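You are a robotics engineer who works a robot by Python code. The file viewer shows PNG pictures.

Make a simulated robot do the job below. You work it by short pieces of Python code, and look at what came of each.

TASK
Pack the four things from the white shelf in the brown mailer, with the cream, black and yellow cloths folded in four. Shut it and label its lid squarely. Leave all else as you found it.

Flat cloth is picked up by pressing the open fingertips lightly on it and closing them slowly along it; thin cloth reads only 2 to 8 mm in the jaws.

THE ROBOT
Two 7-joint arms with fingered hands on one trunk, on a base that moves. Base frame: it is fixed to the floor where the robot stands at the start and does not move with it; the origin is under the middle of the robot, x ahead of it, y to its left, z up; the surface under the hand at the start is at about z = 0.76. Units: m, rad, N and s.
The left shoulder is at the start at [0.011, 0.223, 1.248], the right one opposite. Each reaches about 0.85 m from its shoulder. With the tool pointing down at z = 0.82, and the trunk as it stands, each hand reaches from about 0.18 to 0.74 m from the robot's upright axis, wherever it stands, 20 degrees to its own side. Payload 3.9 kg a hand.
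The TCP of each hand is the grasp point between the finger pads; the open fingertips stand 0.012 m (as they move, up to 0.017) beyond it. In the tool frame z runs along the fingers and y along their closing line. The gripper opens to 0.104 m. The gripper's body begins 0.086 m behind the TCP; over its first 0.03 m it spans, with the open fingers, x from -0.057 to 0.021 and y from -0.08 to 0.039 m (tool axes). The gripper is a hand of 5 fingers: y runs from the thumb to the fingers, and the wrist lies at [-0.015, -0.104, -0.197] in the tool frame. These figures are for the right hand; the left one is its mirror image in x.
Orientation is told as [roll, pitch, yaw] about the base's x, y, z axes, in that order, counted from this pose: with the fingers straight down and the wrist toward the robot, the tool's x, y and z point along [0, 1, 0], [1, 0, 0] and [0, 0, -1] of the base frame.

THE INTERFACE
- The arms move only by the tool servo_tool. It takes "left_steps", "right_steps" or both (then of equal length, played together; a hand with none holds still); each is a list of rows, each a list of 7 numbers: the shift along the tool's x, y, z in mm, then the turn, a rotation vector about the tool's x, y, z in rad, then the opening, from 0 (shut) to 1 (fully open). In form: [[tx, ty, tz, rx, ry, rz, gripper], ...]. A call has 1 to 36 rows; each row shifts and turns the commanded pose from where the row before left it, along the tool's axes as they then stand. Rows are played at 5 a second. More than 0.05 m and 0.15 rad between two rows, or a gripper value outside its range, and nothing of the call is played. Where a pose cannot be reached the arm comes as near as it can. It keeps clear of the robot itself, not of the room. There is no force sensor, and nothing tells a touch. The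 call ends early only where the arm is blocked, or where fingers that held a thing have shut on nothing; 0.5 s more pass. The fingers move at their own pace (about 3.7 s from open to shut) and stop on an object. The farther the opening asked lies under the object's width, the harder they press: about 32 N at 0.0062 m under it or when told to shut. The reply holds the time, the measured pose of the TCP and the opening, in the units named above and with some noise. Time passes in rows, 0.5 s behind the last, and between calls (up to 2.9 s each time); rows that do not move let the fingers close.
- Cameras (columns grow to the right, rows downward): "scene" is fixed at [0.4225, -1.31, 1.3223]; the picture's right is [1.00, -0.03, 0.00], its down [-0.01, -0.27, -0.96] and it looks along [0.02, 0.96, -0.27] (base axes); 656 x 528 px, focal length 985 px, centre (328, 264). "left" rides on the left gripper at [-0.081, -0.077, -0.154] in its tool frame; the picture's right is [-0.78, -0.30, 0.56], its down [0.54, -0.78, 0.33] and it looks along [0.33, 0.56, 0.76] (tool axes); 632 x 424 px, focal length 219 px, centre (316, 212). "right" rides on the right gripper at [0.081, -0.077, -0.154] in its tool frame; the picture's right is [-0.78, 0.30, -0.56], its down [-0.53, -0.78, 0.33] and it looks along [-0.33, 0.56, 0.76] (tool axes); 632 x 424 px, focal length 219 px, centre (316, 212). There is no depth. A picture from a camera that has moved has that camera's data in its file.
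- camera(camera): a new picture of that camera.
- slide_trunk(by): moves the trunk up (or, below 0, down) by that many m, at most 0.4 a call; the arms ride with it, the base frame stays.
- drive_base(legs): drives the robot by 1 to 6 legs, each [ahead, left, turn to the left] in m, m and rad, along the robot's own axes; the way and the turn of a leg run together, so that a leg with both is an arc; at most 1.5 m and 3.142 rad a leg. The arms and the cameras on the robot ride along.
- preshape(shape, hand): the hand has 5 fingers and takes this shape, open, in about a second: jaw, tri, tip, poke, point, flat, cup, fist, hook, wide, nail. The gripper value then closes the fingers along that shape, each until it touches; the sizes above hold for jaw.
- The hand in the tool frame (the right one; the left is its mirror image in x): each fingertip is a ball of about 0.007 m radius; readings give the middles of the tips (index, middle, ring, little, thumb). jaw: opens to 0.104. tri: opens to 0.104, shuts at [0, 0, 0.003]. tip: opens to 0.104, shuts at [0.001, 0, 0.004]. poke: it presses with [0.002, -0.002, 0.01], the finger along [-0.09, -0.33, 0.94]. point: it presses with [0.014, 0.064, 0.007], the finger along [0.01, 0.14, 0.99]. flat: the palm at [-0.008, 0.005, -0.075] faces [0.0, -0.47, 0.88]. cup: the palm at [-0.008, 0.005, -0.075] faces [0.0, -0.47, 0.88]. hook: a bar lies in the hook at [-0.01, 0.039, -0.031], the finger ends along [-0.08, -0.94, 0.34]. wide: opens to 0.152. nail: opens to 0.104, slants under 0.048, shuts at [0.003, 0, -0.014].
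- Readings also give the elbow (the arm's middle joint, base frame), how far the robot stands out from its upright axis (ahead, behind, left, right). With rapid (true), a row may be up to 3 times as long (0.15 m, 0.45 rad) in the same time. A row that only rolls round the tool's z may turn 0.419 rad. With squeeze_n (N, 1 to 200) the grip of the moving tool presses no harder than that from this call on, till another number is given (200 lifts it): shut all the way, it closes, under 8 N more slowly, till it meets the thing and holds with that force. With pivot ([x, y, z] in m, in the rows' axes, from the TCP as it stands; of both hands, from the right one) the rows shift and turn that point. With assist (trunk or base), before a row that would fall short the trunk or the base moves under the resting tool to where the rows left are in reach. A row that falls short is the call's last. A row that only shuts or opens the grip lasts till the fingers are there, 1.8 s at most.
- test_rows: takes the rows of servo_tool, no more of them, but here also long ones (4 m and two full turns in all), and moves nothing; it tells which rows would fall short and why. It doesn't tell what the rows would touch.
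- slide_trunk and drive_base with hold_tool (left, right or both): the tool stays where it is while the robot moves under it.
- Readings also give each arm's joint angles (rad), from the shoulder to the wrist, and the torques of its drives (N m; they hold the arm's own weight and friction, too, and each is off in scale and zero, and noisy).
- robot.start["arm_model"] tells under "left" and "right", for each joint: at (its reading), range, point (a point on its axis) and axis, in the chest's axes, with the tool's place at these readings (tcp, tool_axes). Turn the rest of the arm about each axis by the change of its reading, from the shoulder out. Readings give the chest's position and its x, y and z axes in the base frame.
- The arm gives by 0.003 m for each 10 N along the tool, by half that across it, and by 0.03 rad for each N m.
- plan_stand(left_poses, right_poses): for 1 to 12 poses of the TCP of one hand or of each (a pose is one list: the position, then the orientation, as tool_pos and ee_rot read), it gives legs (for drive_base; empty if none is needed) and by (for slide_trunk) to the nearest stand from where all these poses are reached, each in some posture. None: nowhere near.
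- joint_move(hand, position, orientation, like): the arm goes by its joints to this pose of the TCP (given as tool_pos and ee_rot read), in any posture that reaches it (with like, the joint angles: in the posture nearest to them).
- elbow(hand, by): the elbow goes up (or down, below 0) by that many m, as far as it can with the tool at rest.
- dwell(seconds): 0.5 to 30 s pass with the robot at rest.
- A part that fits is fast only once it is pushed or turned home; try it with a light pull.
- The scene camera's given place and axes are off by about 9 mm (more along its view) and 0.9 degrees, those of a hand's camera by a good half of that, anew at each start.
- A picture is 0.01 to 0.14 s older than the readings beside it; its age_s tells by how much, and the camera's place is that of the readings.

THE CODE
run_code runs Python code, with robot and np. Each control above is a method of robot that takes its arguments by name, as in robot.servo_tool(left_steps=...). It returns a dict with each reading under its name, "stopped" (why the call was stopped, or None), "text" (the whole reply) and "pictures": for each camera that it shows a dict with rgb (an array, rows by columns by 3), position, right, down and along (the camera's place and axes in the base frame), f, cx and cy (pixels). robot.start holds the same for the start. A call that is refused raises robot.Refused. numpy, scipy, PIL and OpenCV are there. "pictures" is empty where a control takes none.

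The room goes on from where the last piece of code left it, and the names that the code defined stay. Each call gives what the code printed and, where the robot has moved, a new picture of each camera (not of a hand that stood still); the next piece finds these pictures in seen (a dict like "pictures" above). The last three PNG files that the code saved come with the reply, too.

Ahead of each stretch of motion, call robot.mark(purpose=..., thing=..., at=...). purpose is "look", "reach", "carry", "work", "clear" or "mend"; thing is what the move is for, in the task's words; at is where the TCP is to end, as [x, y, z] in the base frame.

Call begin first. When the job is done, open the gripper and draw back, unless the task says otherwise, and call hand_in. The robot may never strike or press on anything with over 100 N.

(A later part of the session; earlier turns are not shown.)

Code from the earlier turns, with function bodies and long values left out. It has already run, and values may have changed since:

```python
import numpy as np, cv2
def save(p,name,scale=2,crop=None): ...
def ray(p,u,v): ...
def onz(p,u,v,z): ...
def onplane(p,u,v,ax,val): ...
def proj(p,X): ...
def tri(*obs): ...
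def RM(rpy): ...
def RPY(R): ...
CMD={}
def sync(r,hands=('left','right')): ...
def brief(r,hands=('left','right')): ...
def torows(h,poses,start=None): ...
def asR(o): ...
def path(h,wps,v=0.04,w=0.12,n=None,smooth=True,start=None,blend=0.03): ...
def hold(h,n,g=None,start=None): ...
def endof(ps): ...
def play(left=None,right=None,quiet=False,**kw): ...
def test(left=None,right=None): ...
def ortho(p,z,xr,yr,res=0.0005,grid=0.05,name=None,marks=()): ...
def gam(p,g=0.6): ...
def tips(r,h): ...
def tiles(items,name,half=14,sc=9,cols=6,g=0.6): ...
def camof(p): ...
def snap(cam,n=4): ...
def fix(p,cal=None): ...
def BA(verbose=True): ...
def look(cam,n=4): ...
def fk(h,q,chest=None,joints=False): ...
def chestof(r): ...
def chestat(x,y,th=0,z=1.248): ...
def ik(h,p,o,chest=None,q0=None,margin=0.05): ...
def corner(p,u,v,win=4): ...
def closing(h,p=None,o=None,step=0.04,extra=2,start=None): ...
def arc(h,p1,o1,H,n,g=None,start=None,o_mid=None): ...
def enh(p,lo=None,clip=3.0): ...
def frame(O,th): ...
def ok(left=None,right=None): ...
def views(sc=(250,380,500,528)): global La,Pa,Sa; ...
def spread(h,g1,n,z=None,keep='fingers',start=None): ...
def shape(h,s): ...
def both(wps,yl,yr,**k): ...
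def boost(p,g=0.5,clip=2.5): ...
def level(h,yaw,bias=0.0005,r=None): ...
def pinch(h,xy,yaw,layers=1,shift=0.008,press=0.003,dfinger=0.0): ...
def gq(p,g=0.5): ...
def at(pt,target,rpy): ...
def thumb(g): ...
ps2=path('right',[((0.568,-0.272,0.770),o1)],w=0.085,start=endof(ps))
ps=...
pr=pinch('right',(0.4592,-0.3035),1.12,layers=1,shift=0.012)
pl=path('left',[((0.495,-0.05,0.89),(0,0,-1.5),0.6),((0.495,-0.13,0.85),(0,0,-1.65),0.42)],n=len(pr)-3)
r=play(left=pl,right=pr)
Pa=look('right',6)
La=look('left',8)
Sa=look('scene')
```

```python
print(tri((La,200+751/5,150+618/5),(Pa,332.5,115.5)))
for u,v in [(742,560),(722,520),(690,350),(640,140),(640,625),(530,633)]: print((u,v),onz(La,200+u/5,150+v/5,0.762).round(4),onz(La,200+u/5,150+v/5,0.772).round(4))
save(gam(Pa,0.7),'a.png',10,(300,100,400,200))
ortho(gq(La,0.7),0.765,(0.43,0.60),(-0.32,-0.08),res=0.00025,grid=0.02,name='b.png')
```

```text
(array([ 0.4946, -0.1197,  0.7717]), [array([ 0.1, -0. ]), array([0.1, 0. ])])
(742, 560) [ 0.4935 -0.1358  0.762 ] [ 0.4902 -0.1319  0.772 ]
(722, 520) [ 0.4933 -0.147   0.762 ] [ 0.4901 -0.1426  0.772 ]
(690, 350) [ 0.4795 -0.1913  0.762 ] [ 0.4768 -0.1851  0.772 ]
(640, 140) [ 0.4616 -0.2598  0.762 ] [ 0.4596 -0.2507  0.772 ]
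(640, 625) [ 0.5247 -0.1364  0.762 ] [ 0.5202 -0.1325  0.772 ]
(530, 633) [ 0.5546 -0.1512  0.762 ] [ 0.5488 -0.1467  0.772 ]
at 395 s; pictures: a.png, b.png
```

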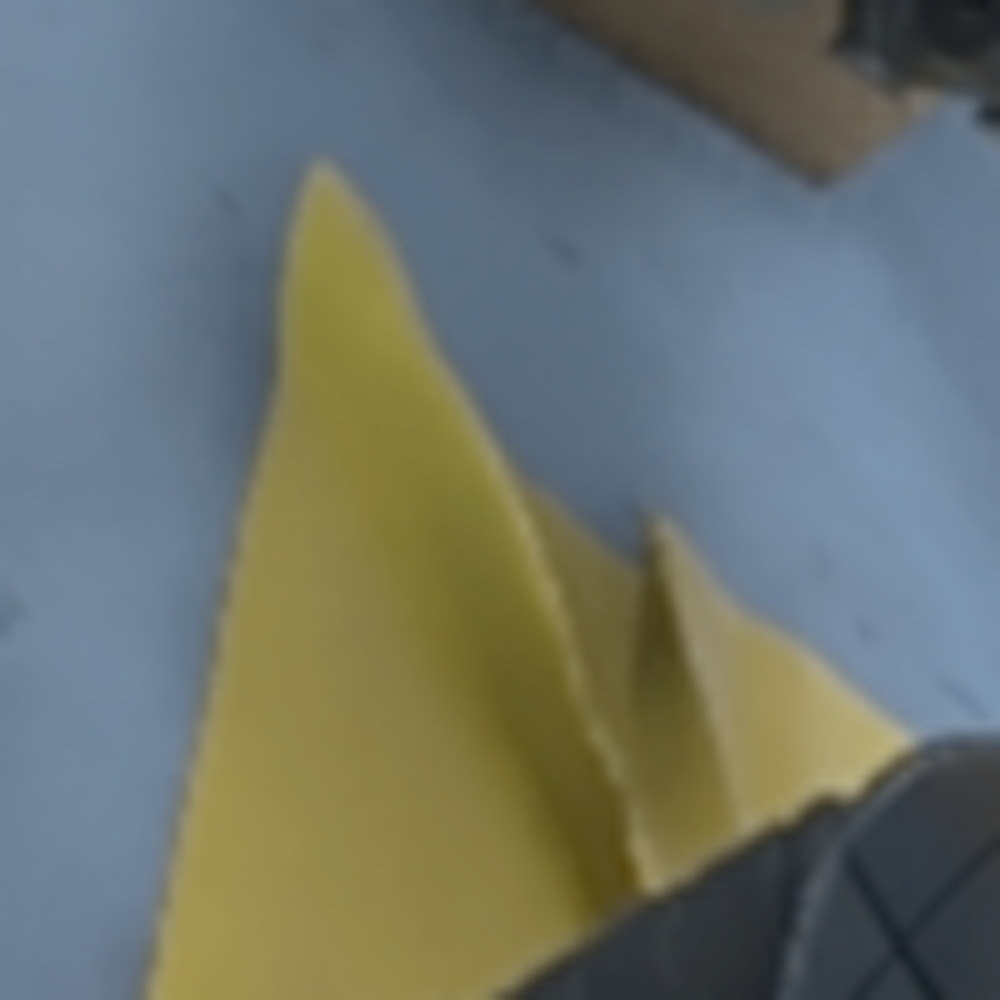

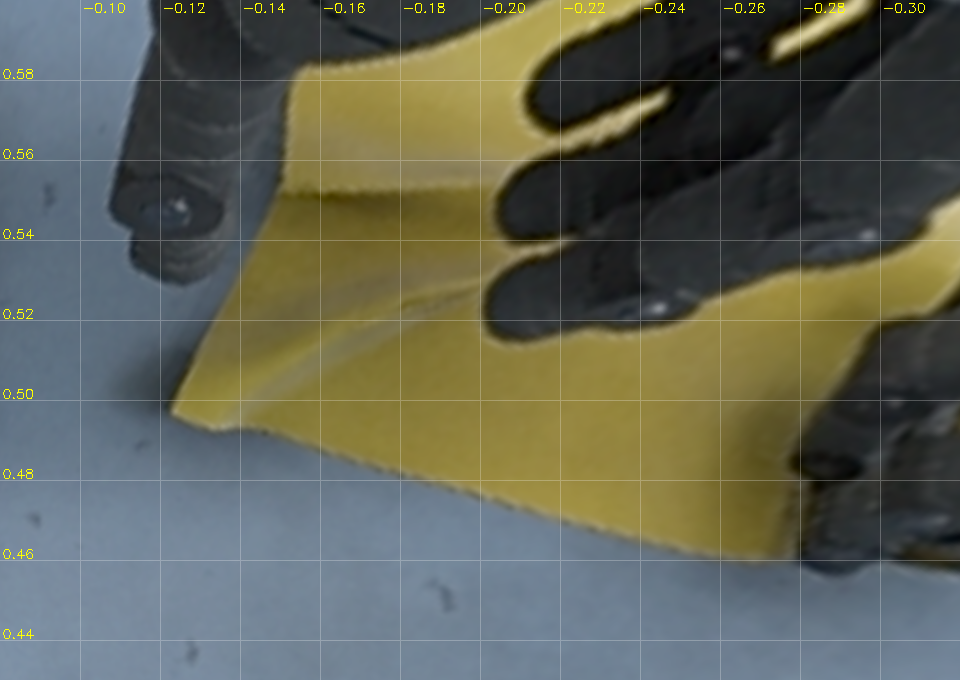

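```python
robot.mark(purpose='reach',thing='yellow cloth: near left corner',at=[0.492,-0.173,0.769])
pl=path('left',[((0.4955,-0.160,0.80),(0,-0.02,-1.83),0.42)],v=0.025)
pl+=pinch('left',(0.4955,-0.1615),-1.83,layers=1,shift=0.012) if False else []
c0=CMD['left']; CMD['left']=endof(pl); pp=pinch('left',(0.4955,-0.1615),-1.83,layers=1,shift=0.012); CMD['left']=c0
pl+=pp
if ok(left=pl):
    r=play(left=pl); print(r['stands out'],r['right_gripper_width'])
    Pa=look('right',6); La=look('left',8)
    save(gam(La,0.7),'a.png',5,(220,120,440,340)); save(gam(Pa,0.7),'b.png',6,(270,110,430,320))
```

```text
left pitch -0.028 z 0.7689
t=399.6 stopped=None base=[0.0421, -0.1576, 0.01]
 left [0.4939, -0.1739, 0.7718] [0.004, -0.033, -1.829] w=0.0046 err(mm)=[ 1.5 -0.8  2.9] elbow=[0.268, 0.069, 1.003]
[0.55, 0.33, 0.3, 0.52] 0.0021
at 400 s; pictures: scene, left, a.png, b.png
```

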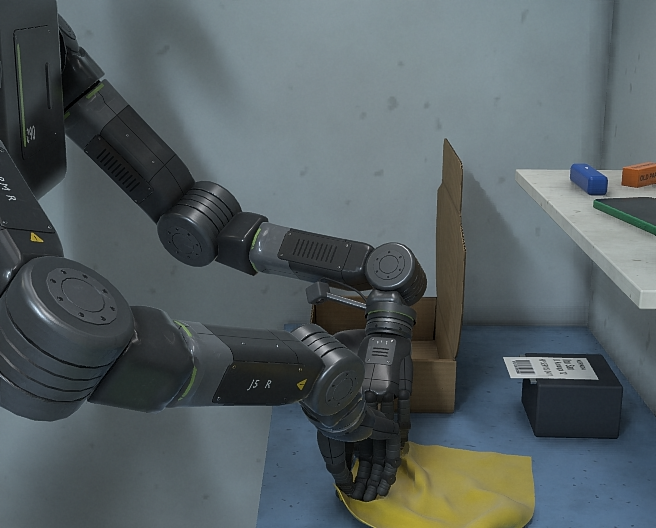

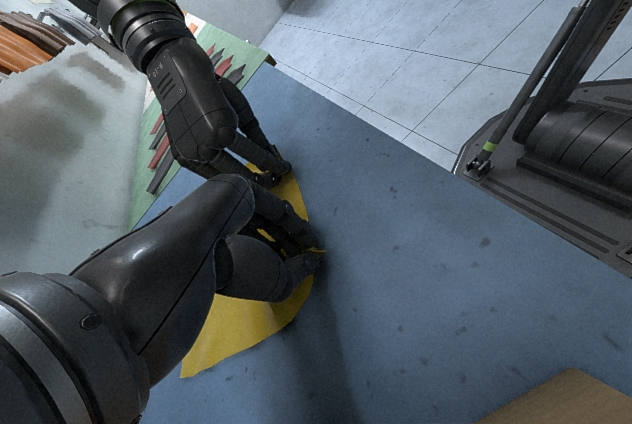

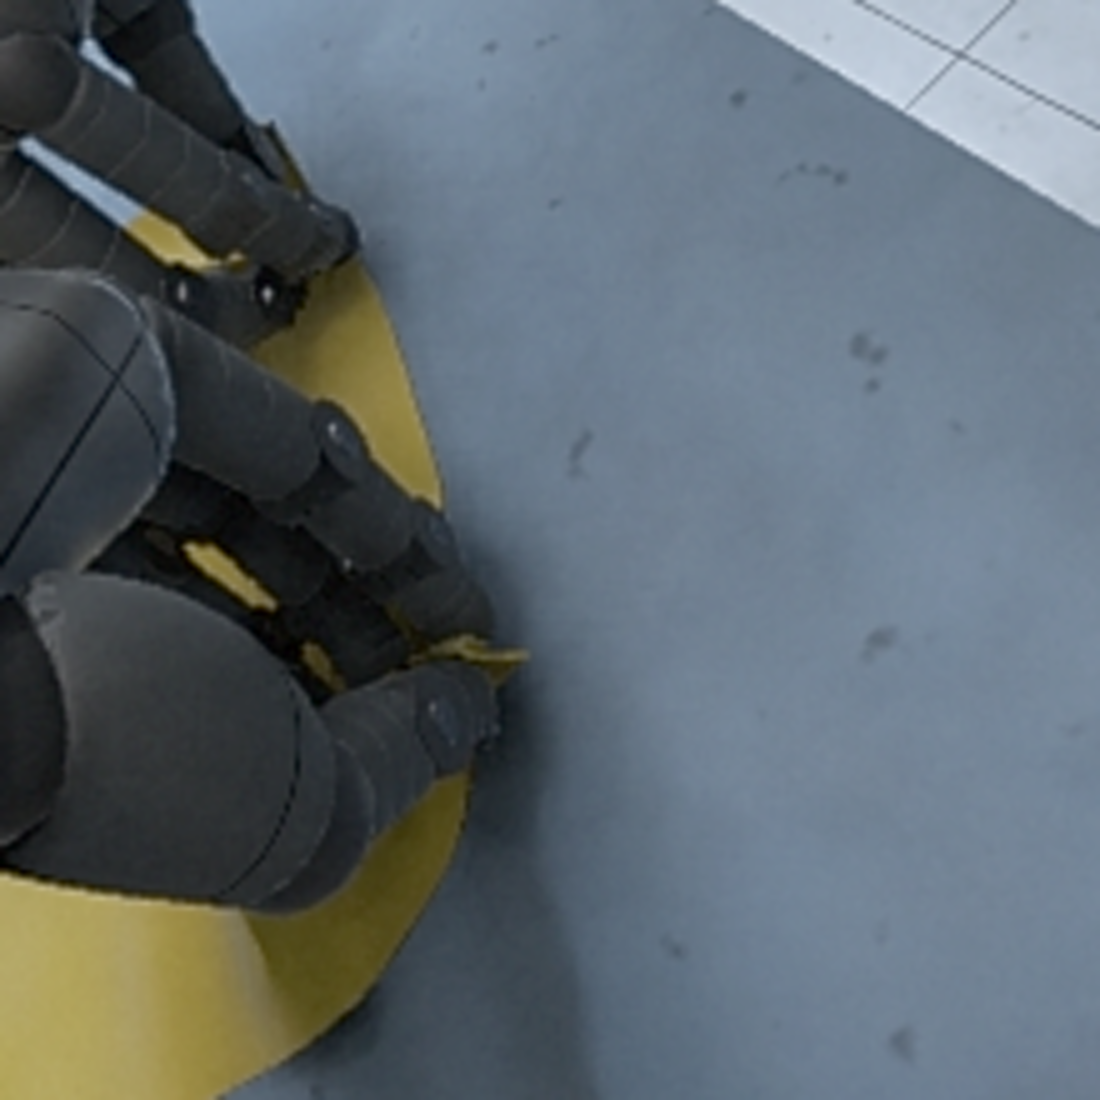

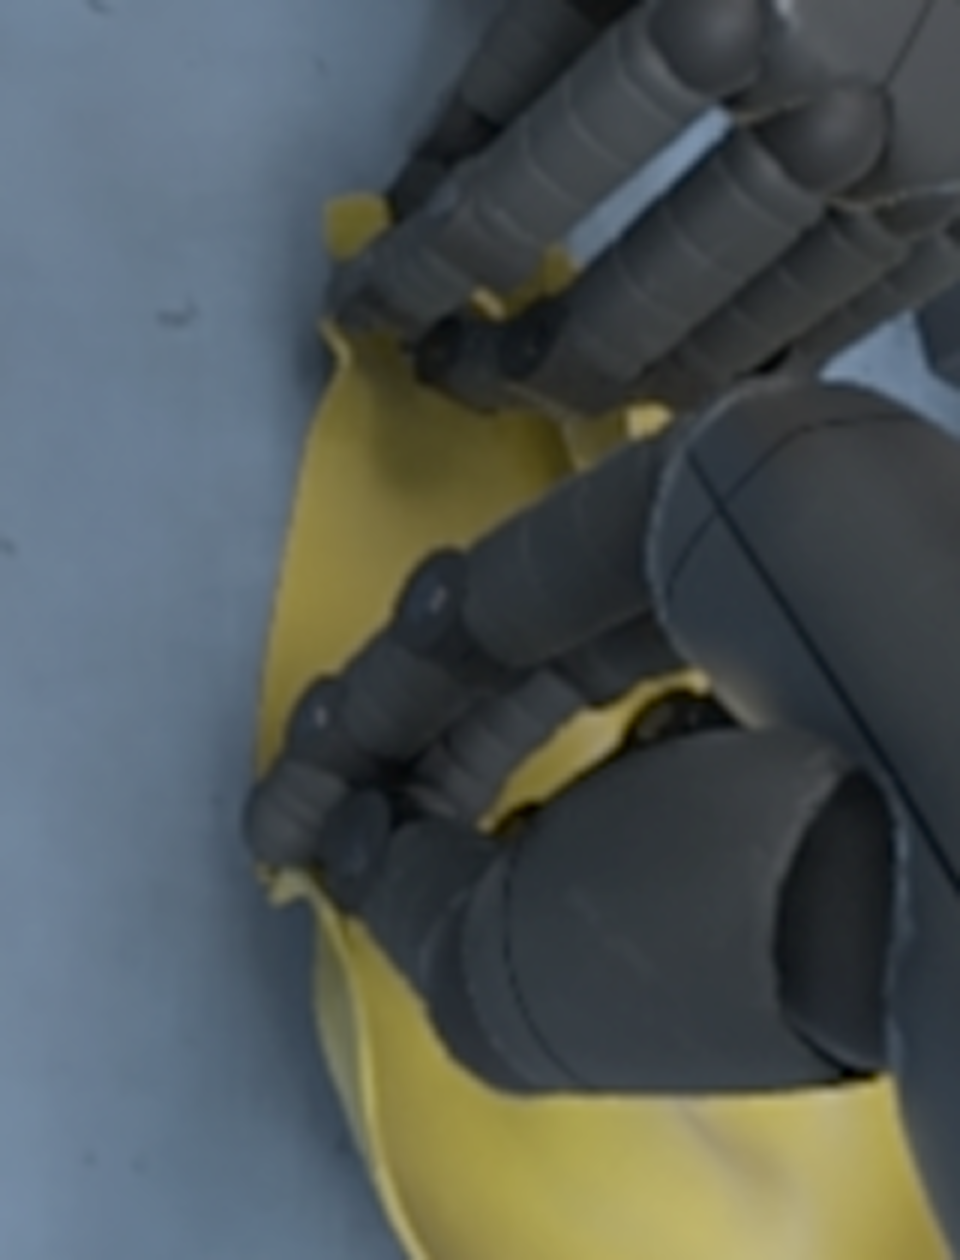

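```python
robot.mark(purpose='work',thing='yellow cloth: lift it by two corners',at=[0.40,-0.205,1.025])
yl,yr=-0.204,-0.332
pl=path('left',[((0.492,-0.176,0.80),(0,0,-1.8)),((0.46,-0.195,0.92),(0,0,-1.62)),((0.40,yl,1.025),(0,0,-1.55))],n=17,blend=0.02)
pr=path('right',[((0.466,-0.296,0.80),(0,0,1.2)),((0.452,-0.320,0.92),(0,0,1.48)),((0.40,yr,1.025),(0,0,1.55))],n=17,blend=0.02)
print([round(float(np.linalg.norm(a[0]-b[0])),3) for a,b in zip(pl,pr)])
q=None
for p,R,g in pl: q,e,a,el=ik('left',p,R,q0=q)
print(el)
if ok(left=pl,right=pr):
    r=play(left=pl,right=pr); print(r['stands out'])
    Pa=look('right',6); La=look('left',8); Sa=look('scene')
    save(gam(La,0.7),'a.png',4,(220,100,480,400)); save(gam(Pa,0.7),'b.png',4,(180,80,440,380))
```

```text
[0.123, 0.123, 0.123, 0.123, 0.123, 0.124, 0.124, 0.124, 0.125, 0.125, 0.126, 0.126, 0.127, 0.127, 0.127, 0.128, 0.128]
[0.2797 0.0749 1.013 ]
t=403.8 stopped=None base=[0.042, -0.1576, 0.01]
 left [0.4006, -0.2034, 1.0242] [-0.005, 0.003, -1.552] w=0.0023 err(mm)=[ 0.6  0.6 -0.8] elbow=[0.305, 0.128, 1.052]
 right [0.4, -0.3315, 1.0252] [0.005, 0.005, 1.553] w=0.0021 err(mm)=[0.  0.5 0.2] elbow=[0.214, -0.659, 1.183]
[0.42, 0.33, 0.35, 0.58]
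at 406 s; pictures: scene, right, left, a.png, b.png
```

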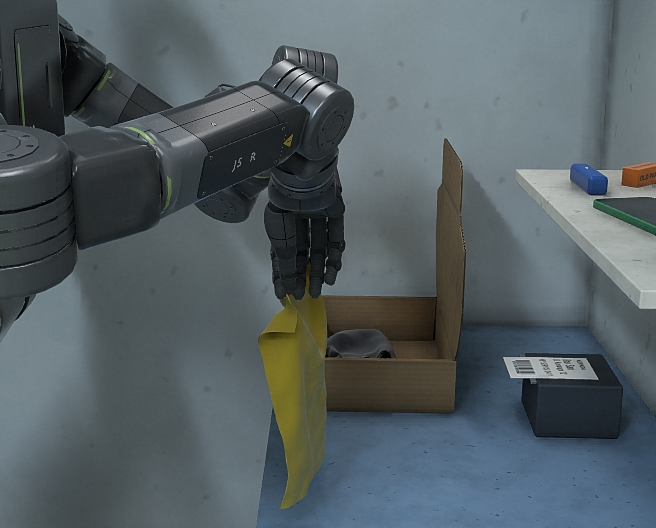

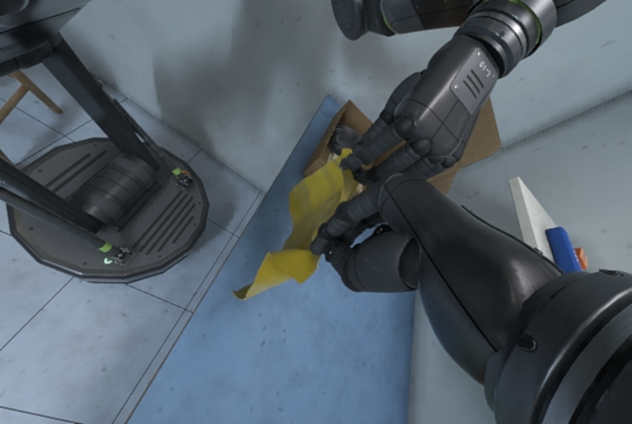

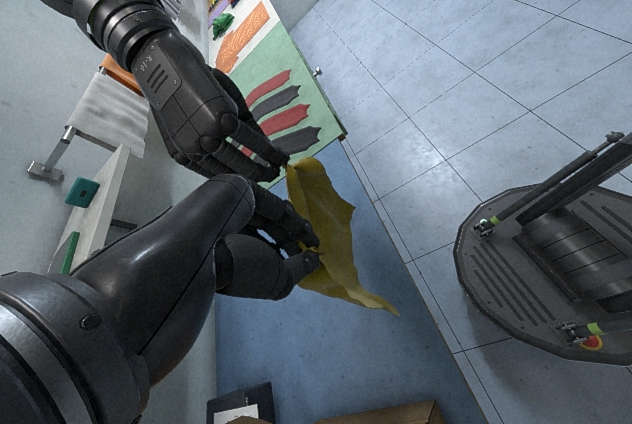

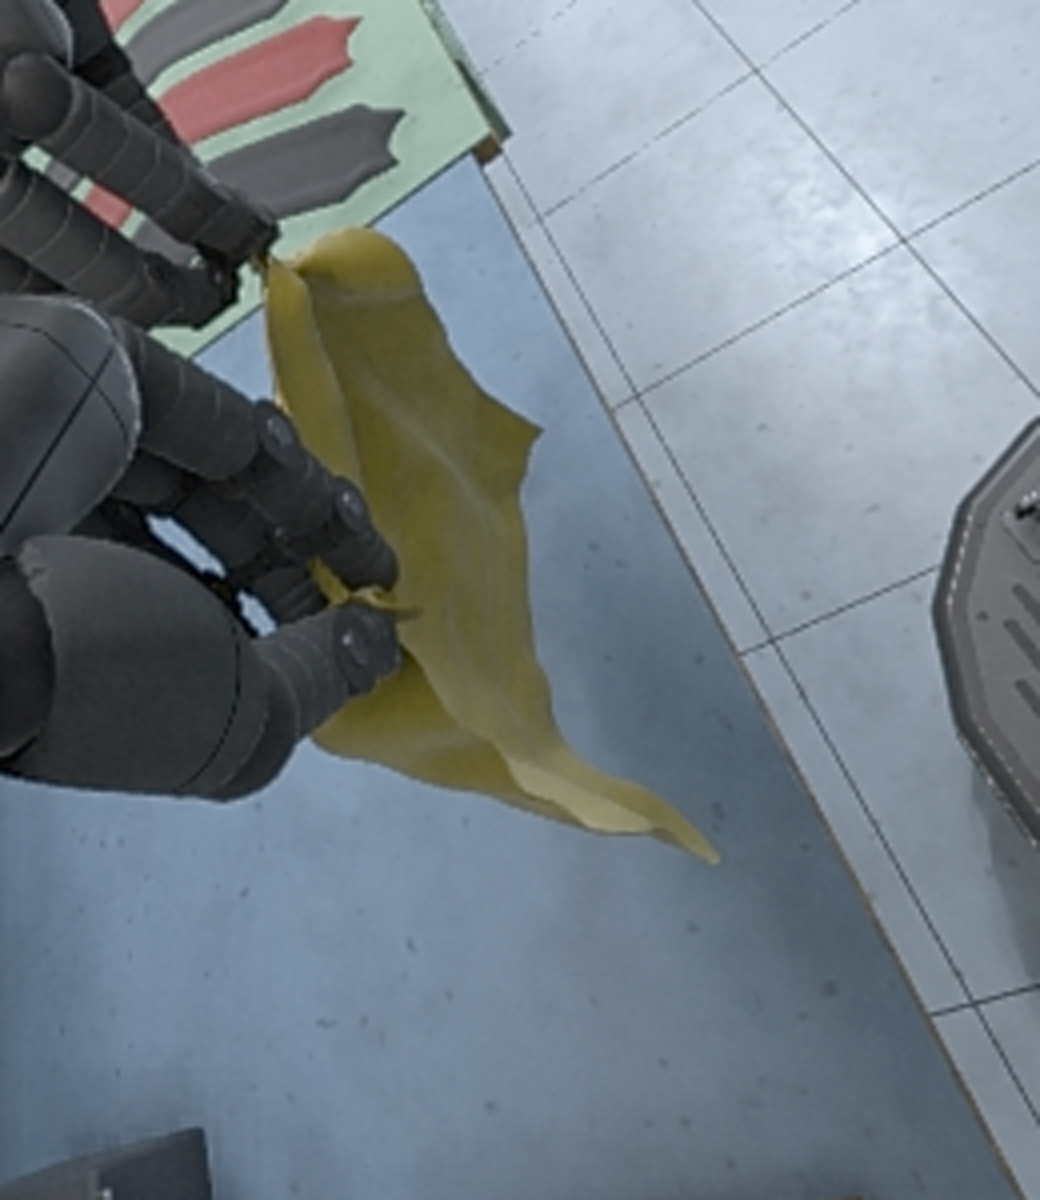

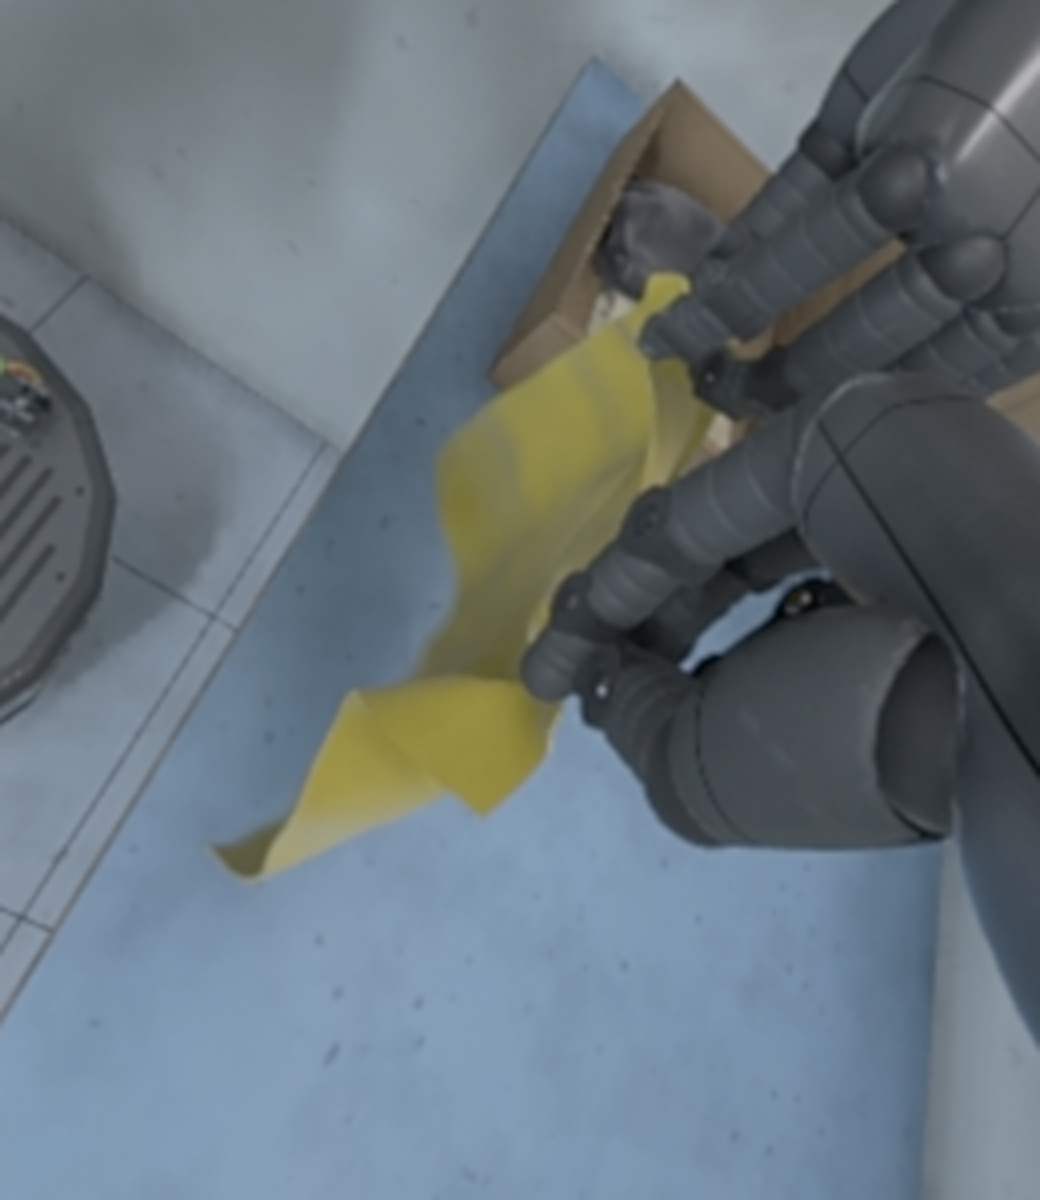

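```python
print(tri((Sa,281,508),(Pa,232.5,291.3),(La,355.3,207.5)))
print(tri((Sa,296,333),(Pa,301,284)))
for z in (0.77,0.78,0.79,0.80): print(onz(La,399.8,315.5,z).round(3),proj(Sa,onz(La,399.8,315.5,z)).round(1),proj(Pa,onz(La,399.8,315.5,z)).round(1))
save(gam(Sa,0.7),'a.png',5,(235,255,365,520))
```

```text
(array([ 0.3932, -0.3561,  0.7895]), [array([ 1.3, -0.5]), array([0.1, 0.3]), array([ 0.8, -0.3])])
(array([ 0.4079, -0.3518,  0.9854]), [array([-0.5,  0.3]), array([0.6, 0.1])])
[ 0.413 -0.148  0.77 ] [301.5 439.3] [285.5 204.3]
[ 0.41  -0.148  0.78 ] [299.5 432. ] [286.7 201.9]
[ 0.408 -0.147  0.79 ] [297.6 424.6] [287.9 199.4]
[ 0.405 -0.147  0.8  ] [295.6 417.2] [289.2 196.8]
at 406 s; pictures: a.png
```

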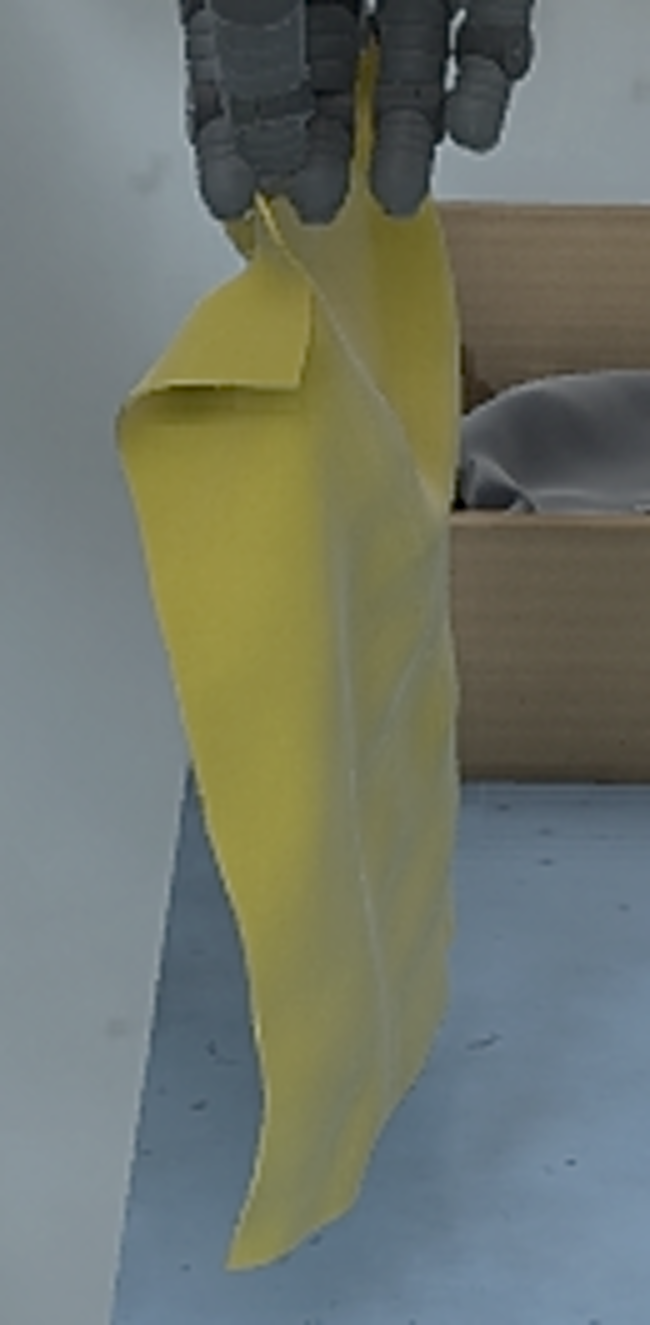

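```python
robot.mark(purpose='work',thing='yellow cloth: first fold, lay the lower half',at=[0.54,-0.204,0.878])
yl,yr=-0.204,-0.331
pl,pr=both([(0.392,1.010),(0.412,0.990),(0.54,0.880)],yl,yr,v=0.015,blend=0.012)
if ok(left=pl,right=pr):
    r=play(left=pl,right=pr)
    Pa=look('right',6); La=look('left',8); Sa=look('scene')
    ortho(gq(La,0.7),0.762,(0.38,0.64),(-0.42,-0.10),res=0.0004,name='a.png'); ortho(gq(Pa,0.7),0.762,(0.38,0.64),(-0.42,-0.10),res=0.0004,name='b.png'); save(gam(Sa,0.7),'c.png',5,(290,360,480,528))
```

```text
time: 410.1
left_tool_pos: [0.5396, -0.2029, 0.8782]
left_ee_rot: [0.0, 0.003, -1.553]
left_gripper_width: 0.0023
left_shape: jaw
left_fingertips: [[-0.0069, 0.0105, 0.0045], [0.0118, 0.0084, 0.0028], [0.0267, 0.0024, -0.0009], [0.0418, 0.0059, -0.0111], [-0.0022, -0.0047, 0.0021]]
left_joint angles: [0.89, 0.103, -0.862, 1.127, 1.182, -1.292, -0.895]
left_joint torques: [14.29, -1.49, 4.24, 4.22, 0.57, 0.61, 0.09]
left_elbow: [0.311, 0.085, 1.05]
right_tool_pos: [0.5401, -0.3304, 0.8801]
right_ee_rot: [0.0, 0.004, 1.553]
right_gripper_width: 0.0
right_shape: jaw
right_fingertips: [[0.0063, 0.0032, 0.0035], [-0.0111, 0.0027, 0.0038], [-0.0271, 0.004, -0.0005], [-0.043, 0.0053, -0.0117], [0.0004, -0.0054, 0.0034]]
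right_joint angles: [1.038, 0.688, -1.199, 1.281, 1.761, -1.161, -1.164]
right_joint torques: [17.31, 3.57, 7.23, 3.09, 0.54, 0.31, -0.13]
right_elbow: [0.285, -0.573, 1.118]
left joints allow a turn about the tool's z of: [0.698, -2.094]
right joints allow a turn about the tool's z of: [3.84, -1.92]
trunk travel left (down, up): [-0.361, 0.031]
robot x, y, heading: [0.042, -0.1576, 0.01]
stands out: [0.57, 0.32, 0.32, 0.49]
chest position: [0.0129, -0.1596, 1.2467]
chest axes: [[1.0, 0.0069, -0.0063], [-0.0069, 1.0, 0.0011], [0.0063, -0.0011, 1.0]]
stopped in row 16 (right hand): the held thing left the tool; the commanded pose is now the measured one
t=410.1 stopped=stopped in row 16 (right hand): the held thing left the tool; the commanded pose is now the measured one base=[0.042, -0.1576, 0.01]
 left [0.5396, -0.2029, 0.8782] [0.0, 0.003, -1.553] w=0.0023 err(mm)=[0. 0. 0.] elbow=[0.311, 0.085, 1.05]
 right [0.5401, -0.3304, 0.8801] [0.0, 0.004, 1.553] w=0.0000 err(mm)=[0. 0. 0.] elbow=[0.285, -0.573, 1.118]
at 411 s; pictures: scene, right, left, a.png, b.png, c.png
```

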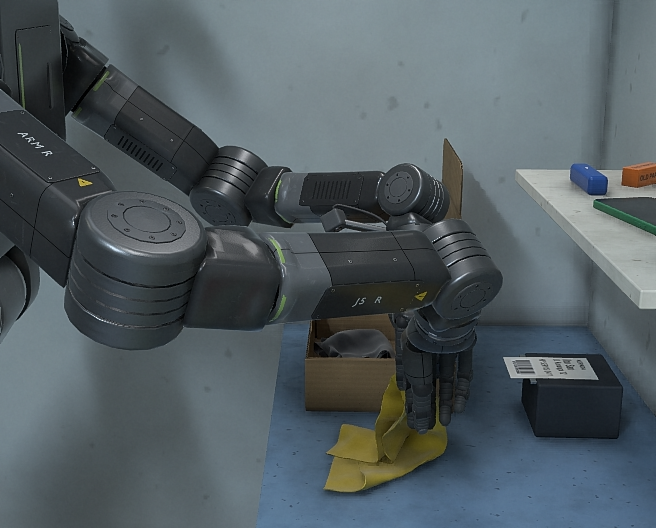

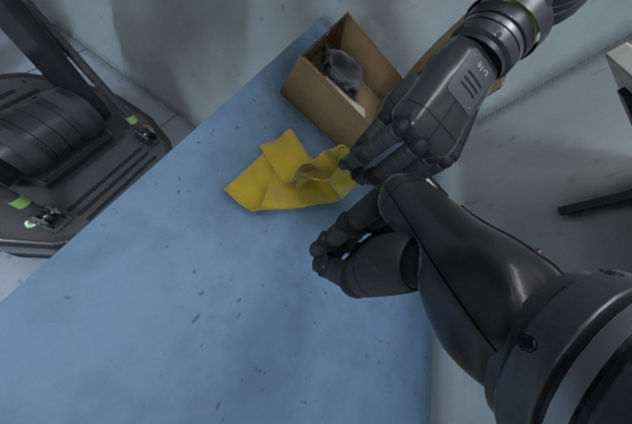

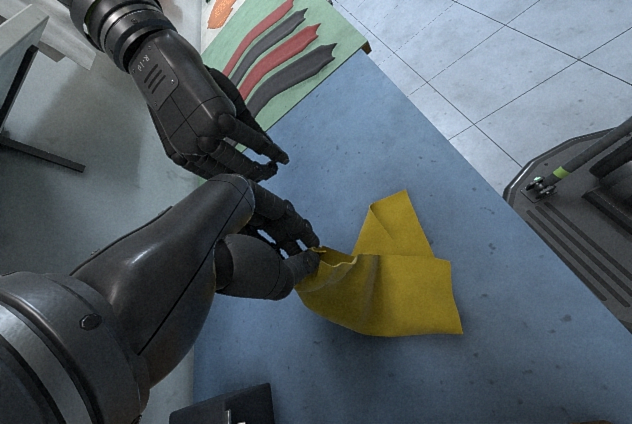

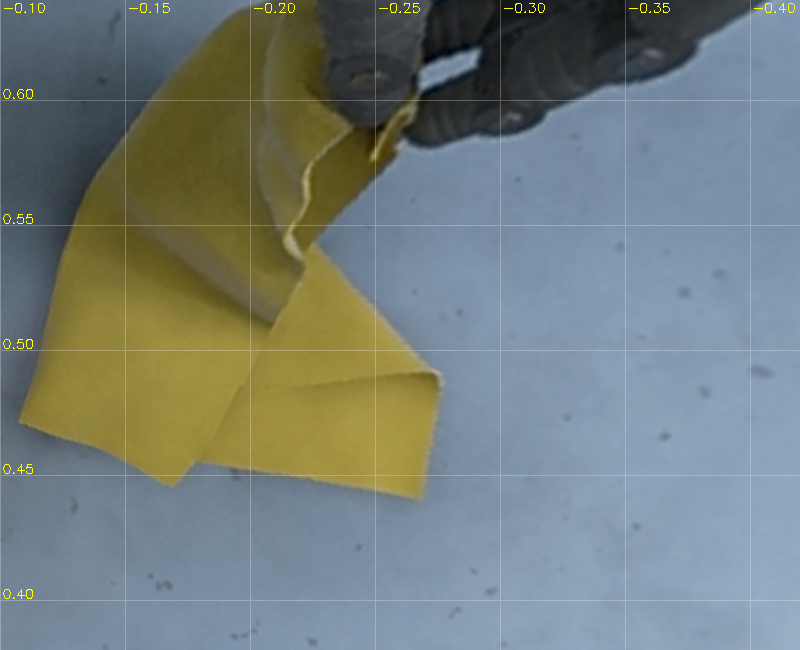

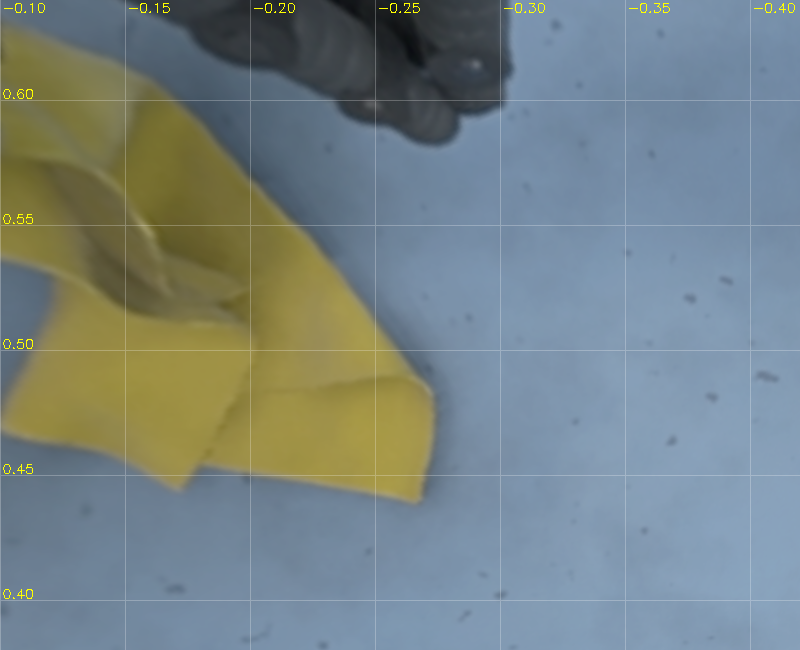

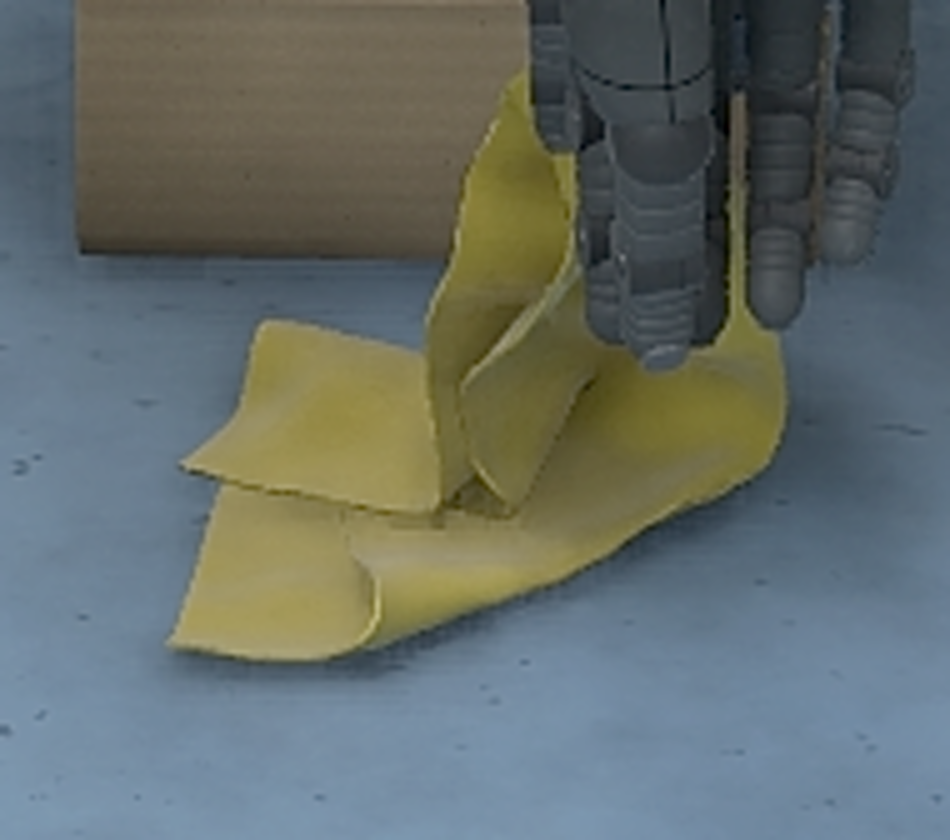

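```python
CMD['left']['g']=0.0; CMD['right']['g']=0.0
robot.mark(purpose='mend',thing='yellow cloth: lift it to free the lost corner',at=[0.47,-0.20,1.06])
pl=path('left',[((0.50,-0.20,0.96),(0,0,-1.55)),((0.47,-0.20,1.065),(0,0,-1.55))],v=0.02)
pr=path('right',[((0.50,-0.39,0.885),(0,-0.15,1.45),0.5)],n=len(pl))
q=None
for p,R,g in pl: q,e,a,el=ik('left',p,R,q0=q)
print(el)
if ok(left=pl,right=pr):
    r=play(left=pl,right=pr); print(r['stands out'])
    Pa=look('right',6); La=look('left',8); Sa=look('scene')
    save(gam(La,0.7),'a.png',6,(260,160,420,340)); save(gam(Pa,0.7),'b.png',4,(200,0,460,260)); save(gam(Sa,0.7),'c.png',5,(280,210,440,500))
```

```text
[0.338  0.1117 1.0948]
t=413.6 stopped=None base=[0.042, -0.1576, 0.01]
 left [0.4695, -0.2002, 1.065] [0.0, 0.005, -1.552] w=0.0023 err(mm)=[-0.5 -0.2  0. ] elbow=[0.34, 0.122, 1.106]
 right [0.4998, -0.3896, 0.8847] [0.004, -0.148, 1.449] w=0.0502 err(mm)=[-0.2  0.4 -0.3] elbow=[0.22, -0.631, 1.1171]
[0.52, 0.32, 0.35, 0.55]
at 418 s; pictures: scene, right, left, a.png, b.png, c.png
```

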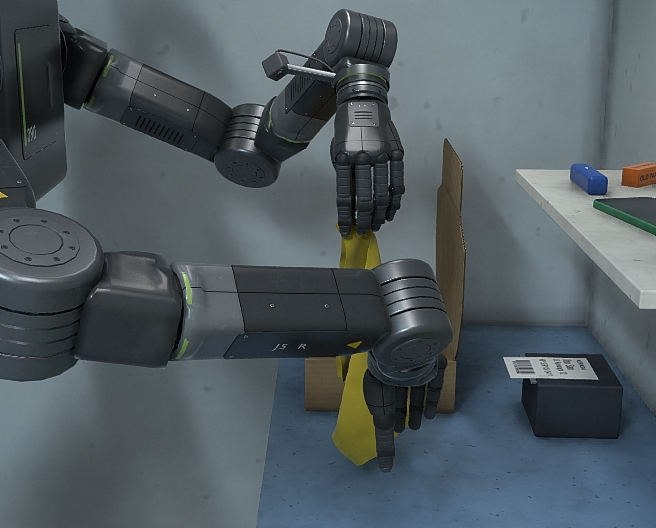

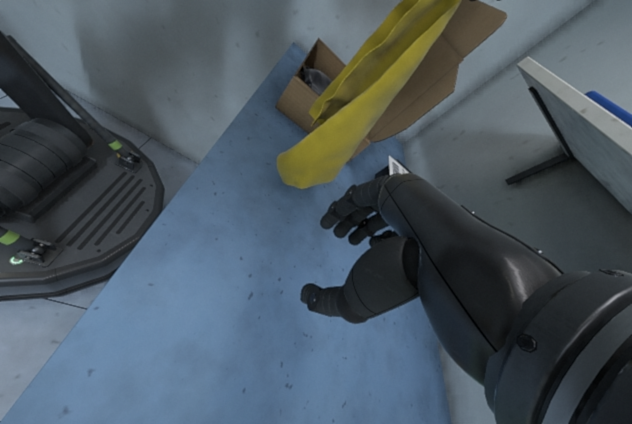

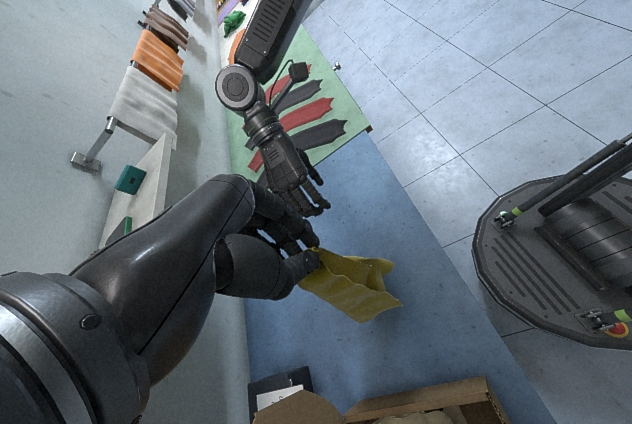

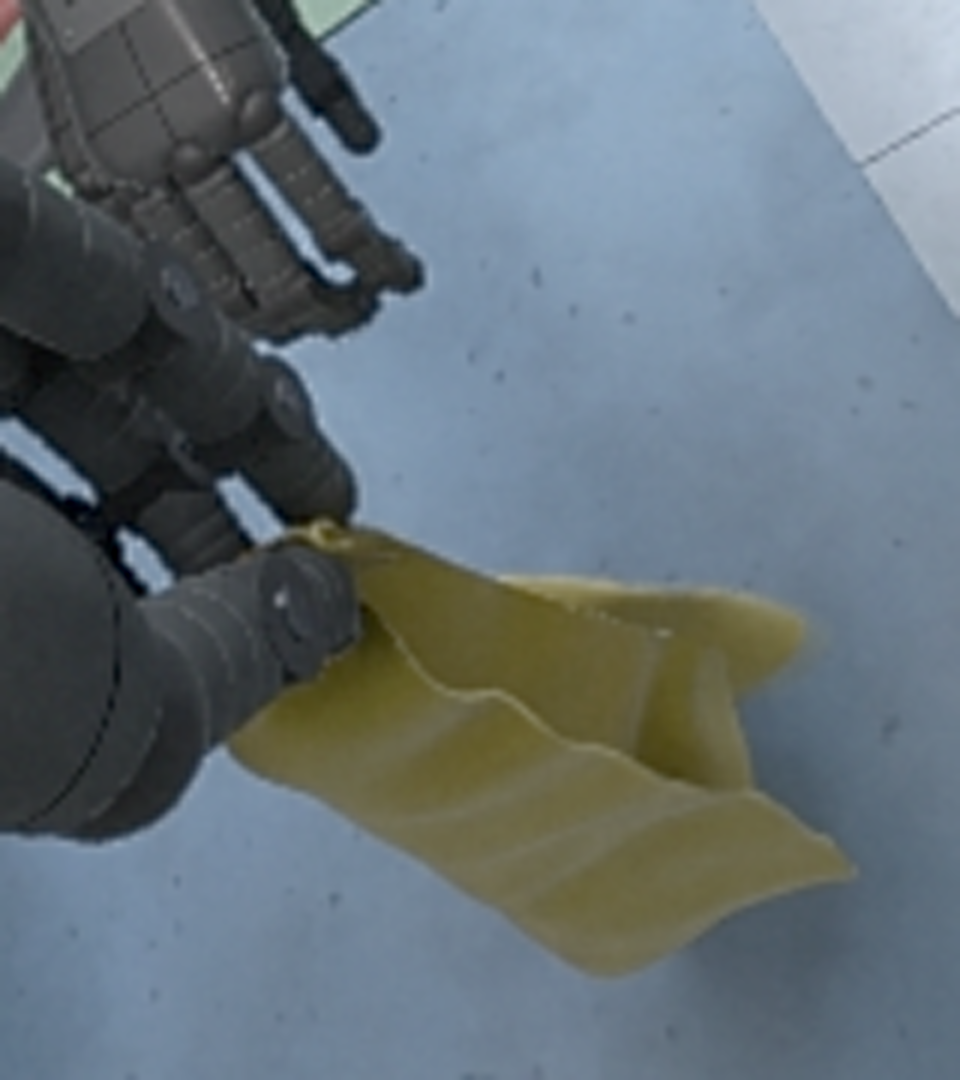

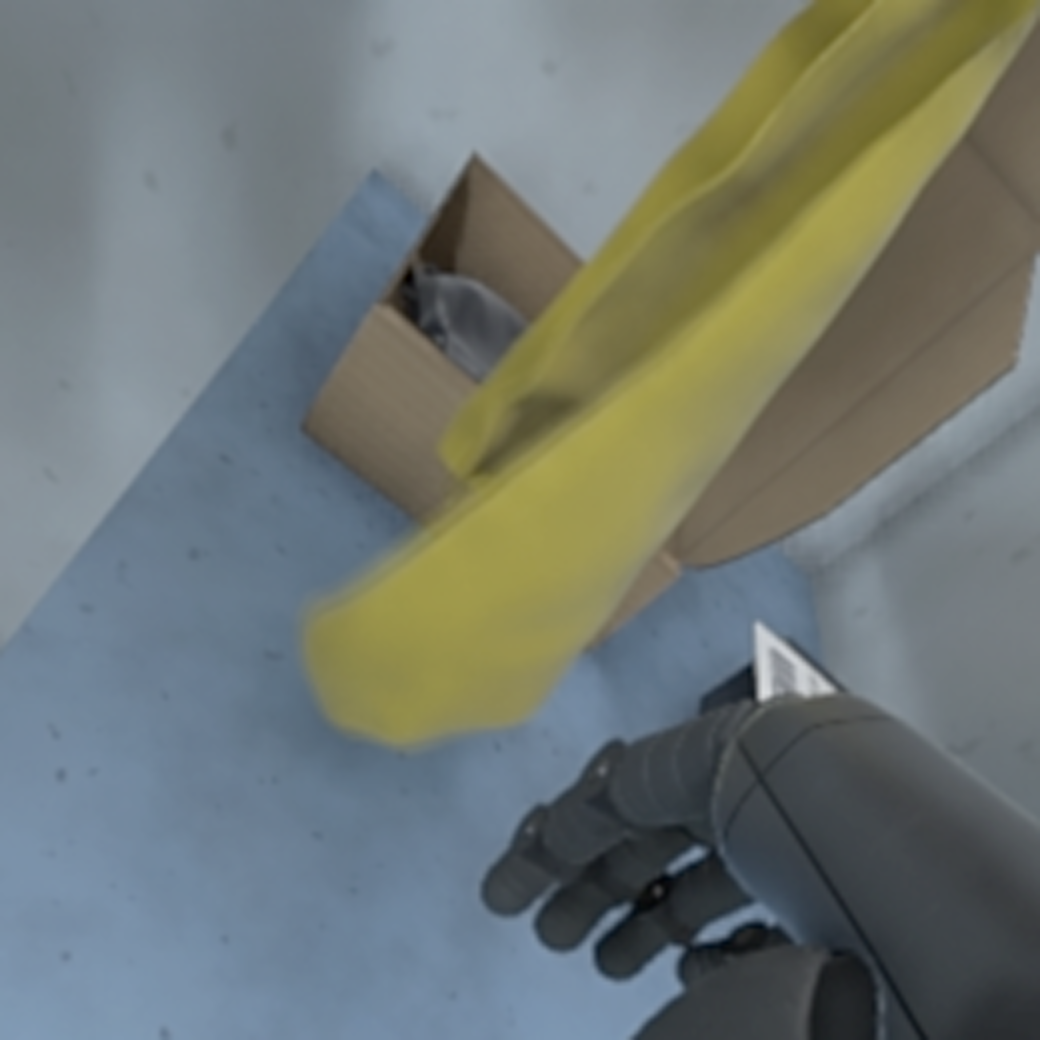

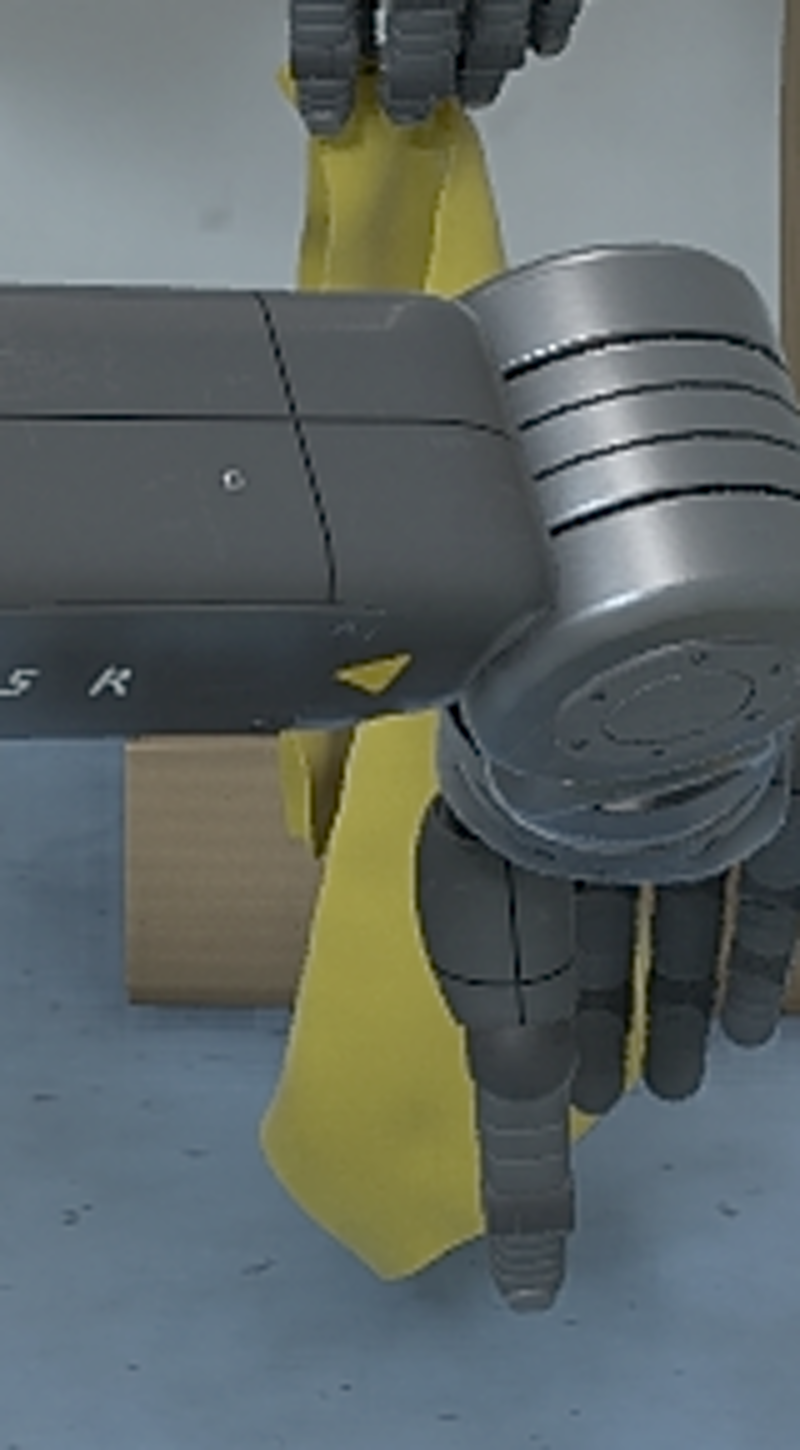

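```python
Pa=look('right',6); La=look('left',6); Sa=look('scene',4)
save(gam(La,0.6),'a.png',11,(300,235,410,330)); save(gam(Pa,0.7),'b.png',8,(265,50,395,200)); save(gam(Sa,0.7),'c.png',10,(325,345,395,470))
print(tri((La,402.8,305.5),(Pa,310,114.5),(Sa,338,377.5)))
print(tri((La,370.5,265.5),(Pa,318,118.5),(Sa,343.6,381.5)))
print(tri((La,393.5,264.5),(Pa,276,157),(Sa,332.5,436)))
```

```text
(array([ 0.4608, -0.1534,  0.856 ]), [array([ 0.3, -0.4]), array([-0.5, -1.1]), array([1.7, 0.5])])
(array([ 0.4657, -0.2168,  0.8845]), [array([ 4.2, -1.3]), array([-0. ,  5.5]), array([ 2.2, -5.7])])
(array([ 0.4508, -0.2233,  0.808 ]), [array([ 1.6, -1. ]), array([ 2.4, -0.3]), array([0.5, 1.5])])
at 418 s; pictures: a.png, b.png, c.png
```

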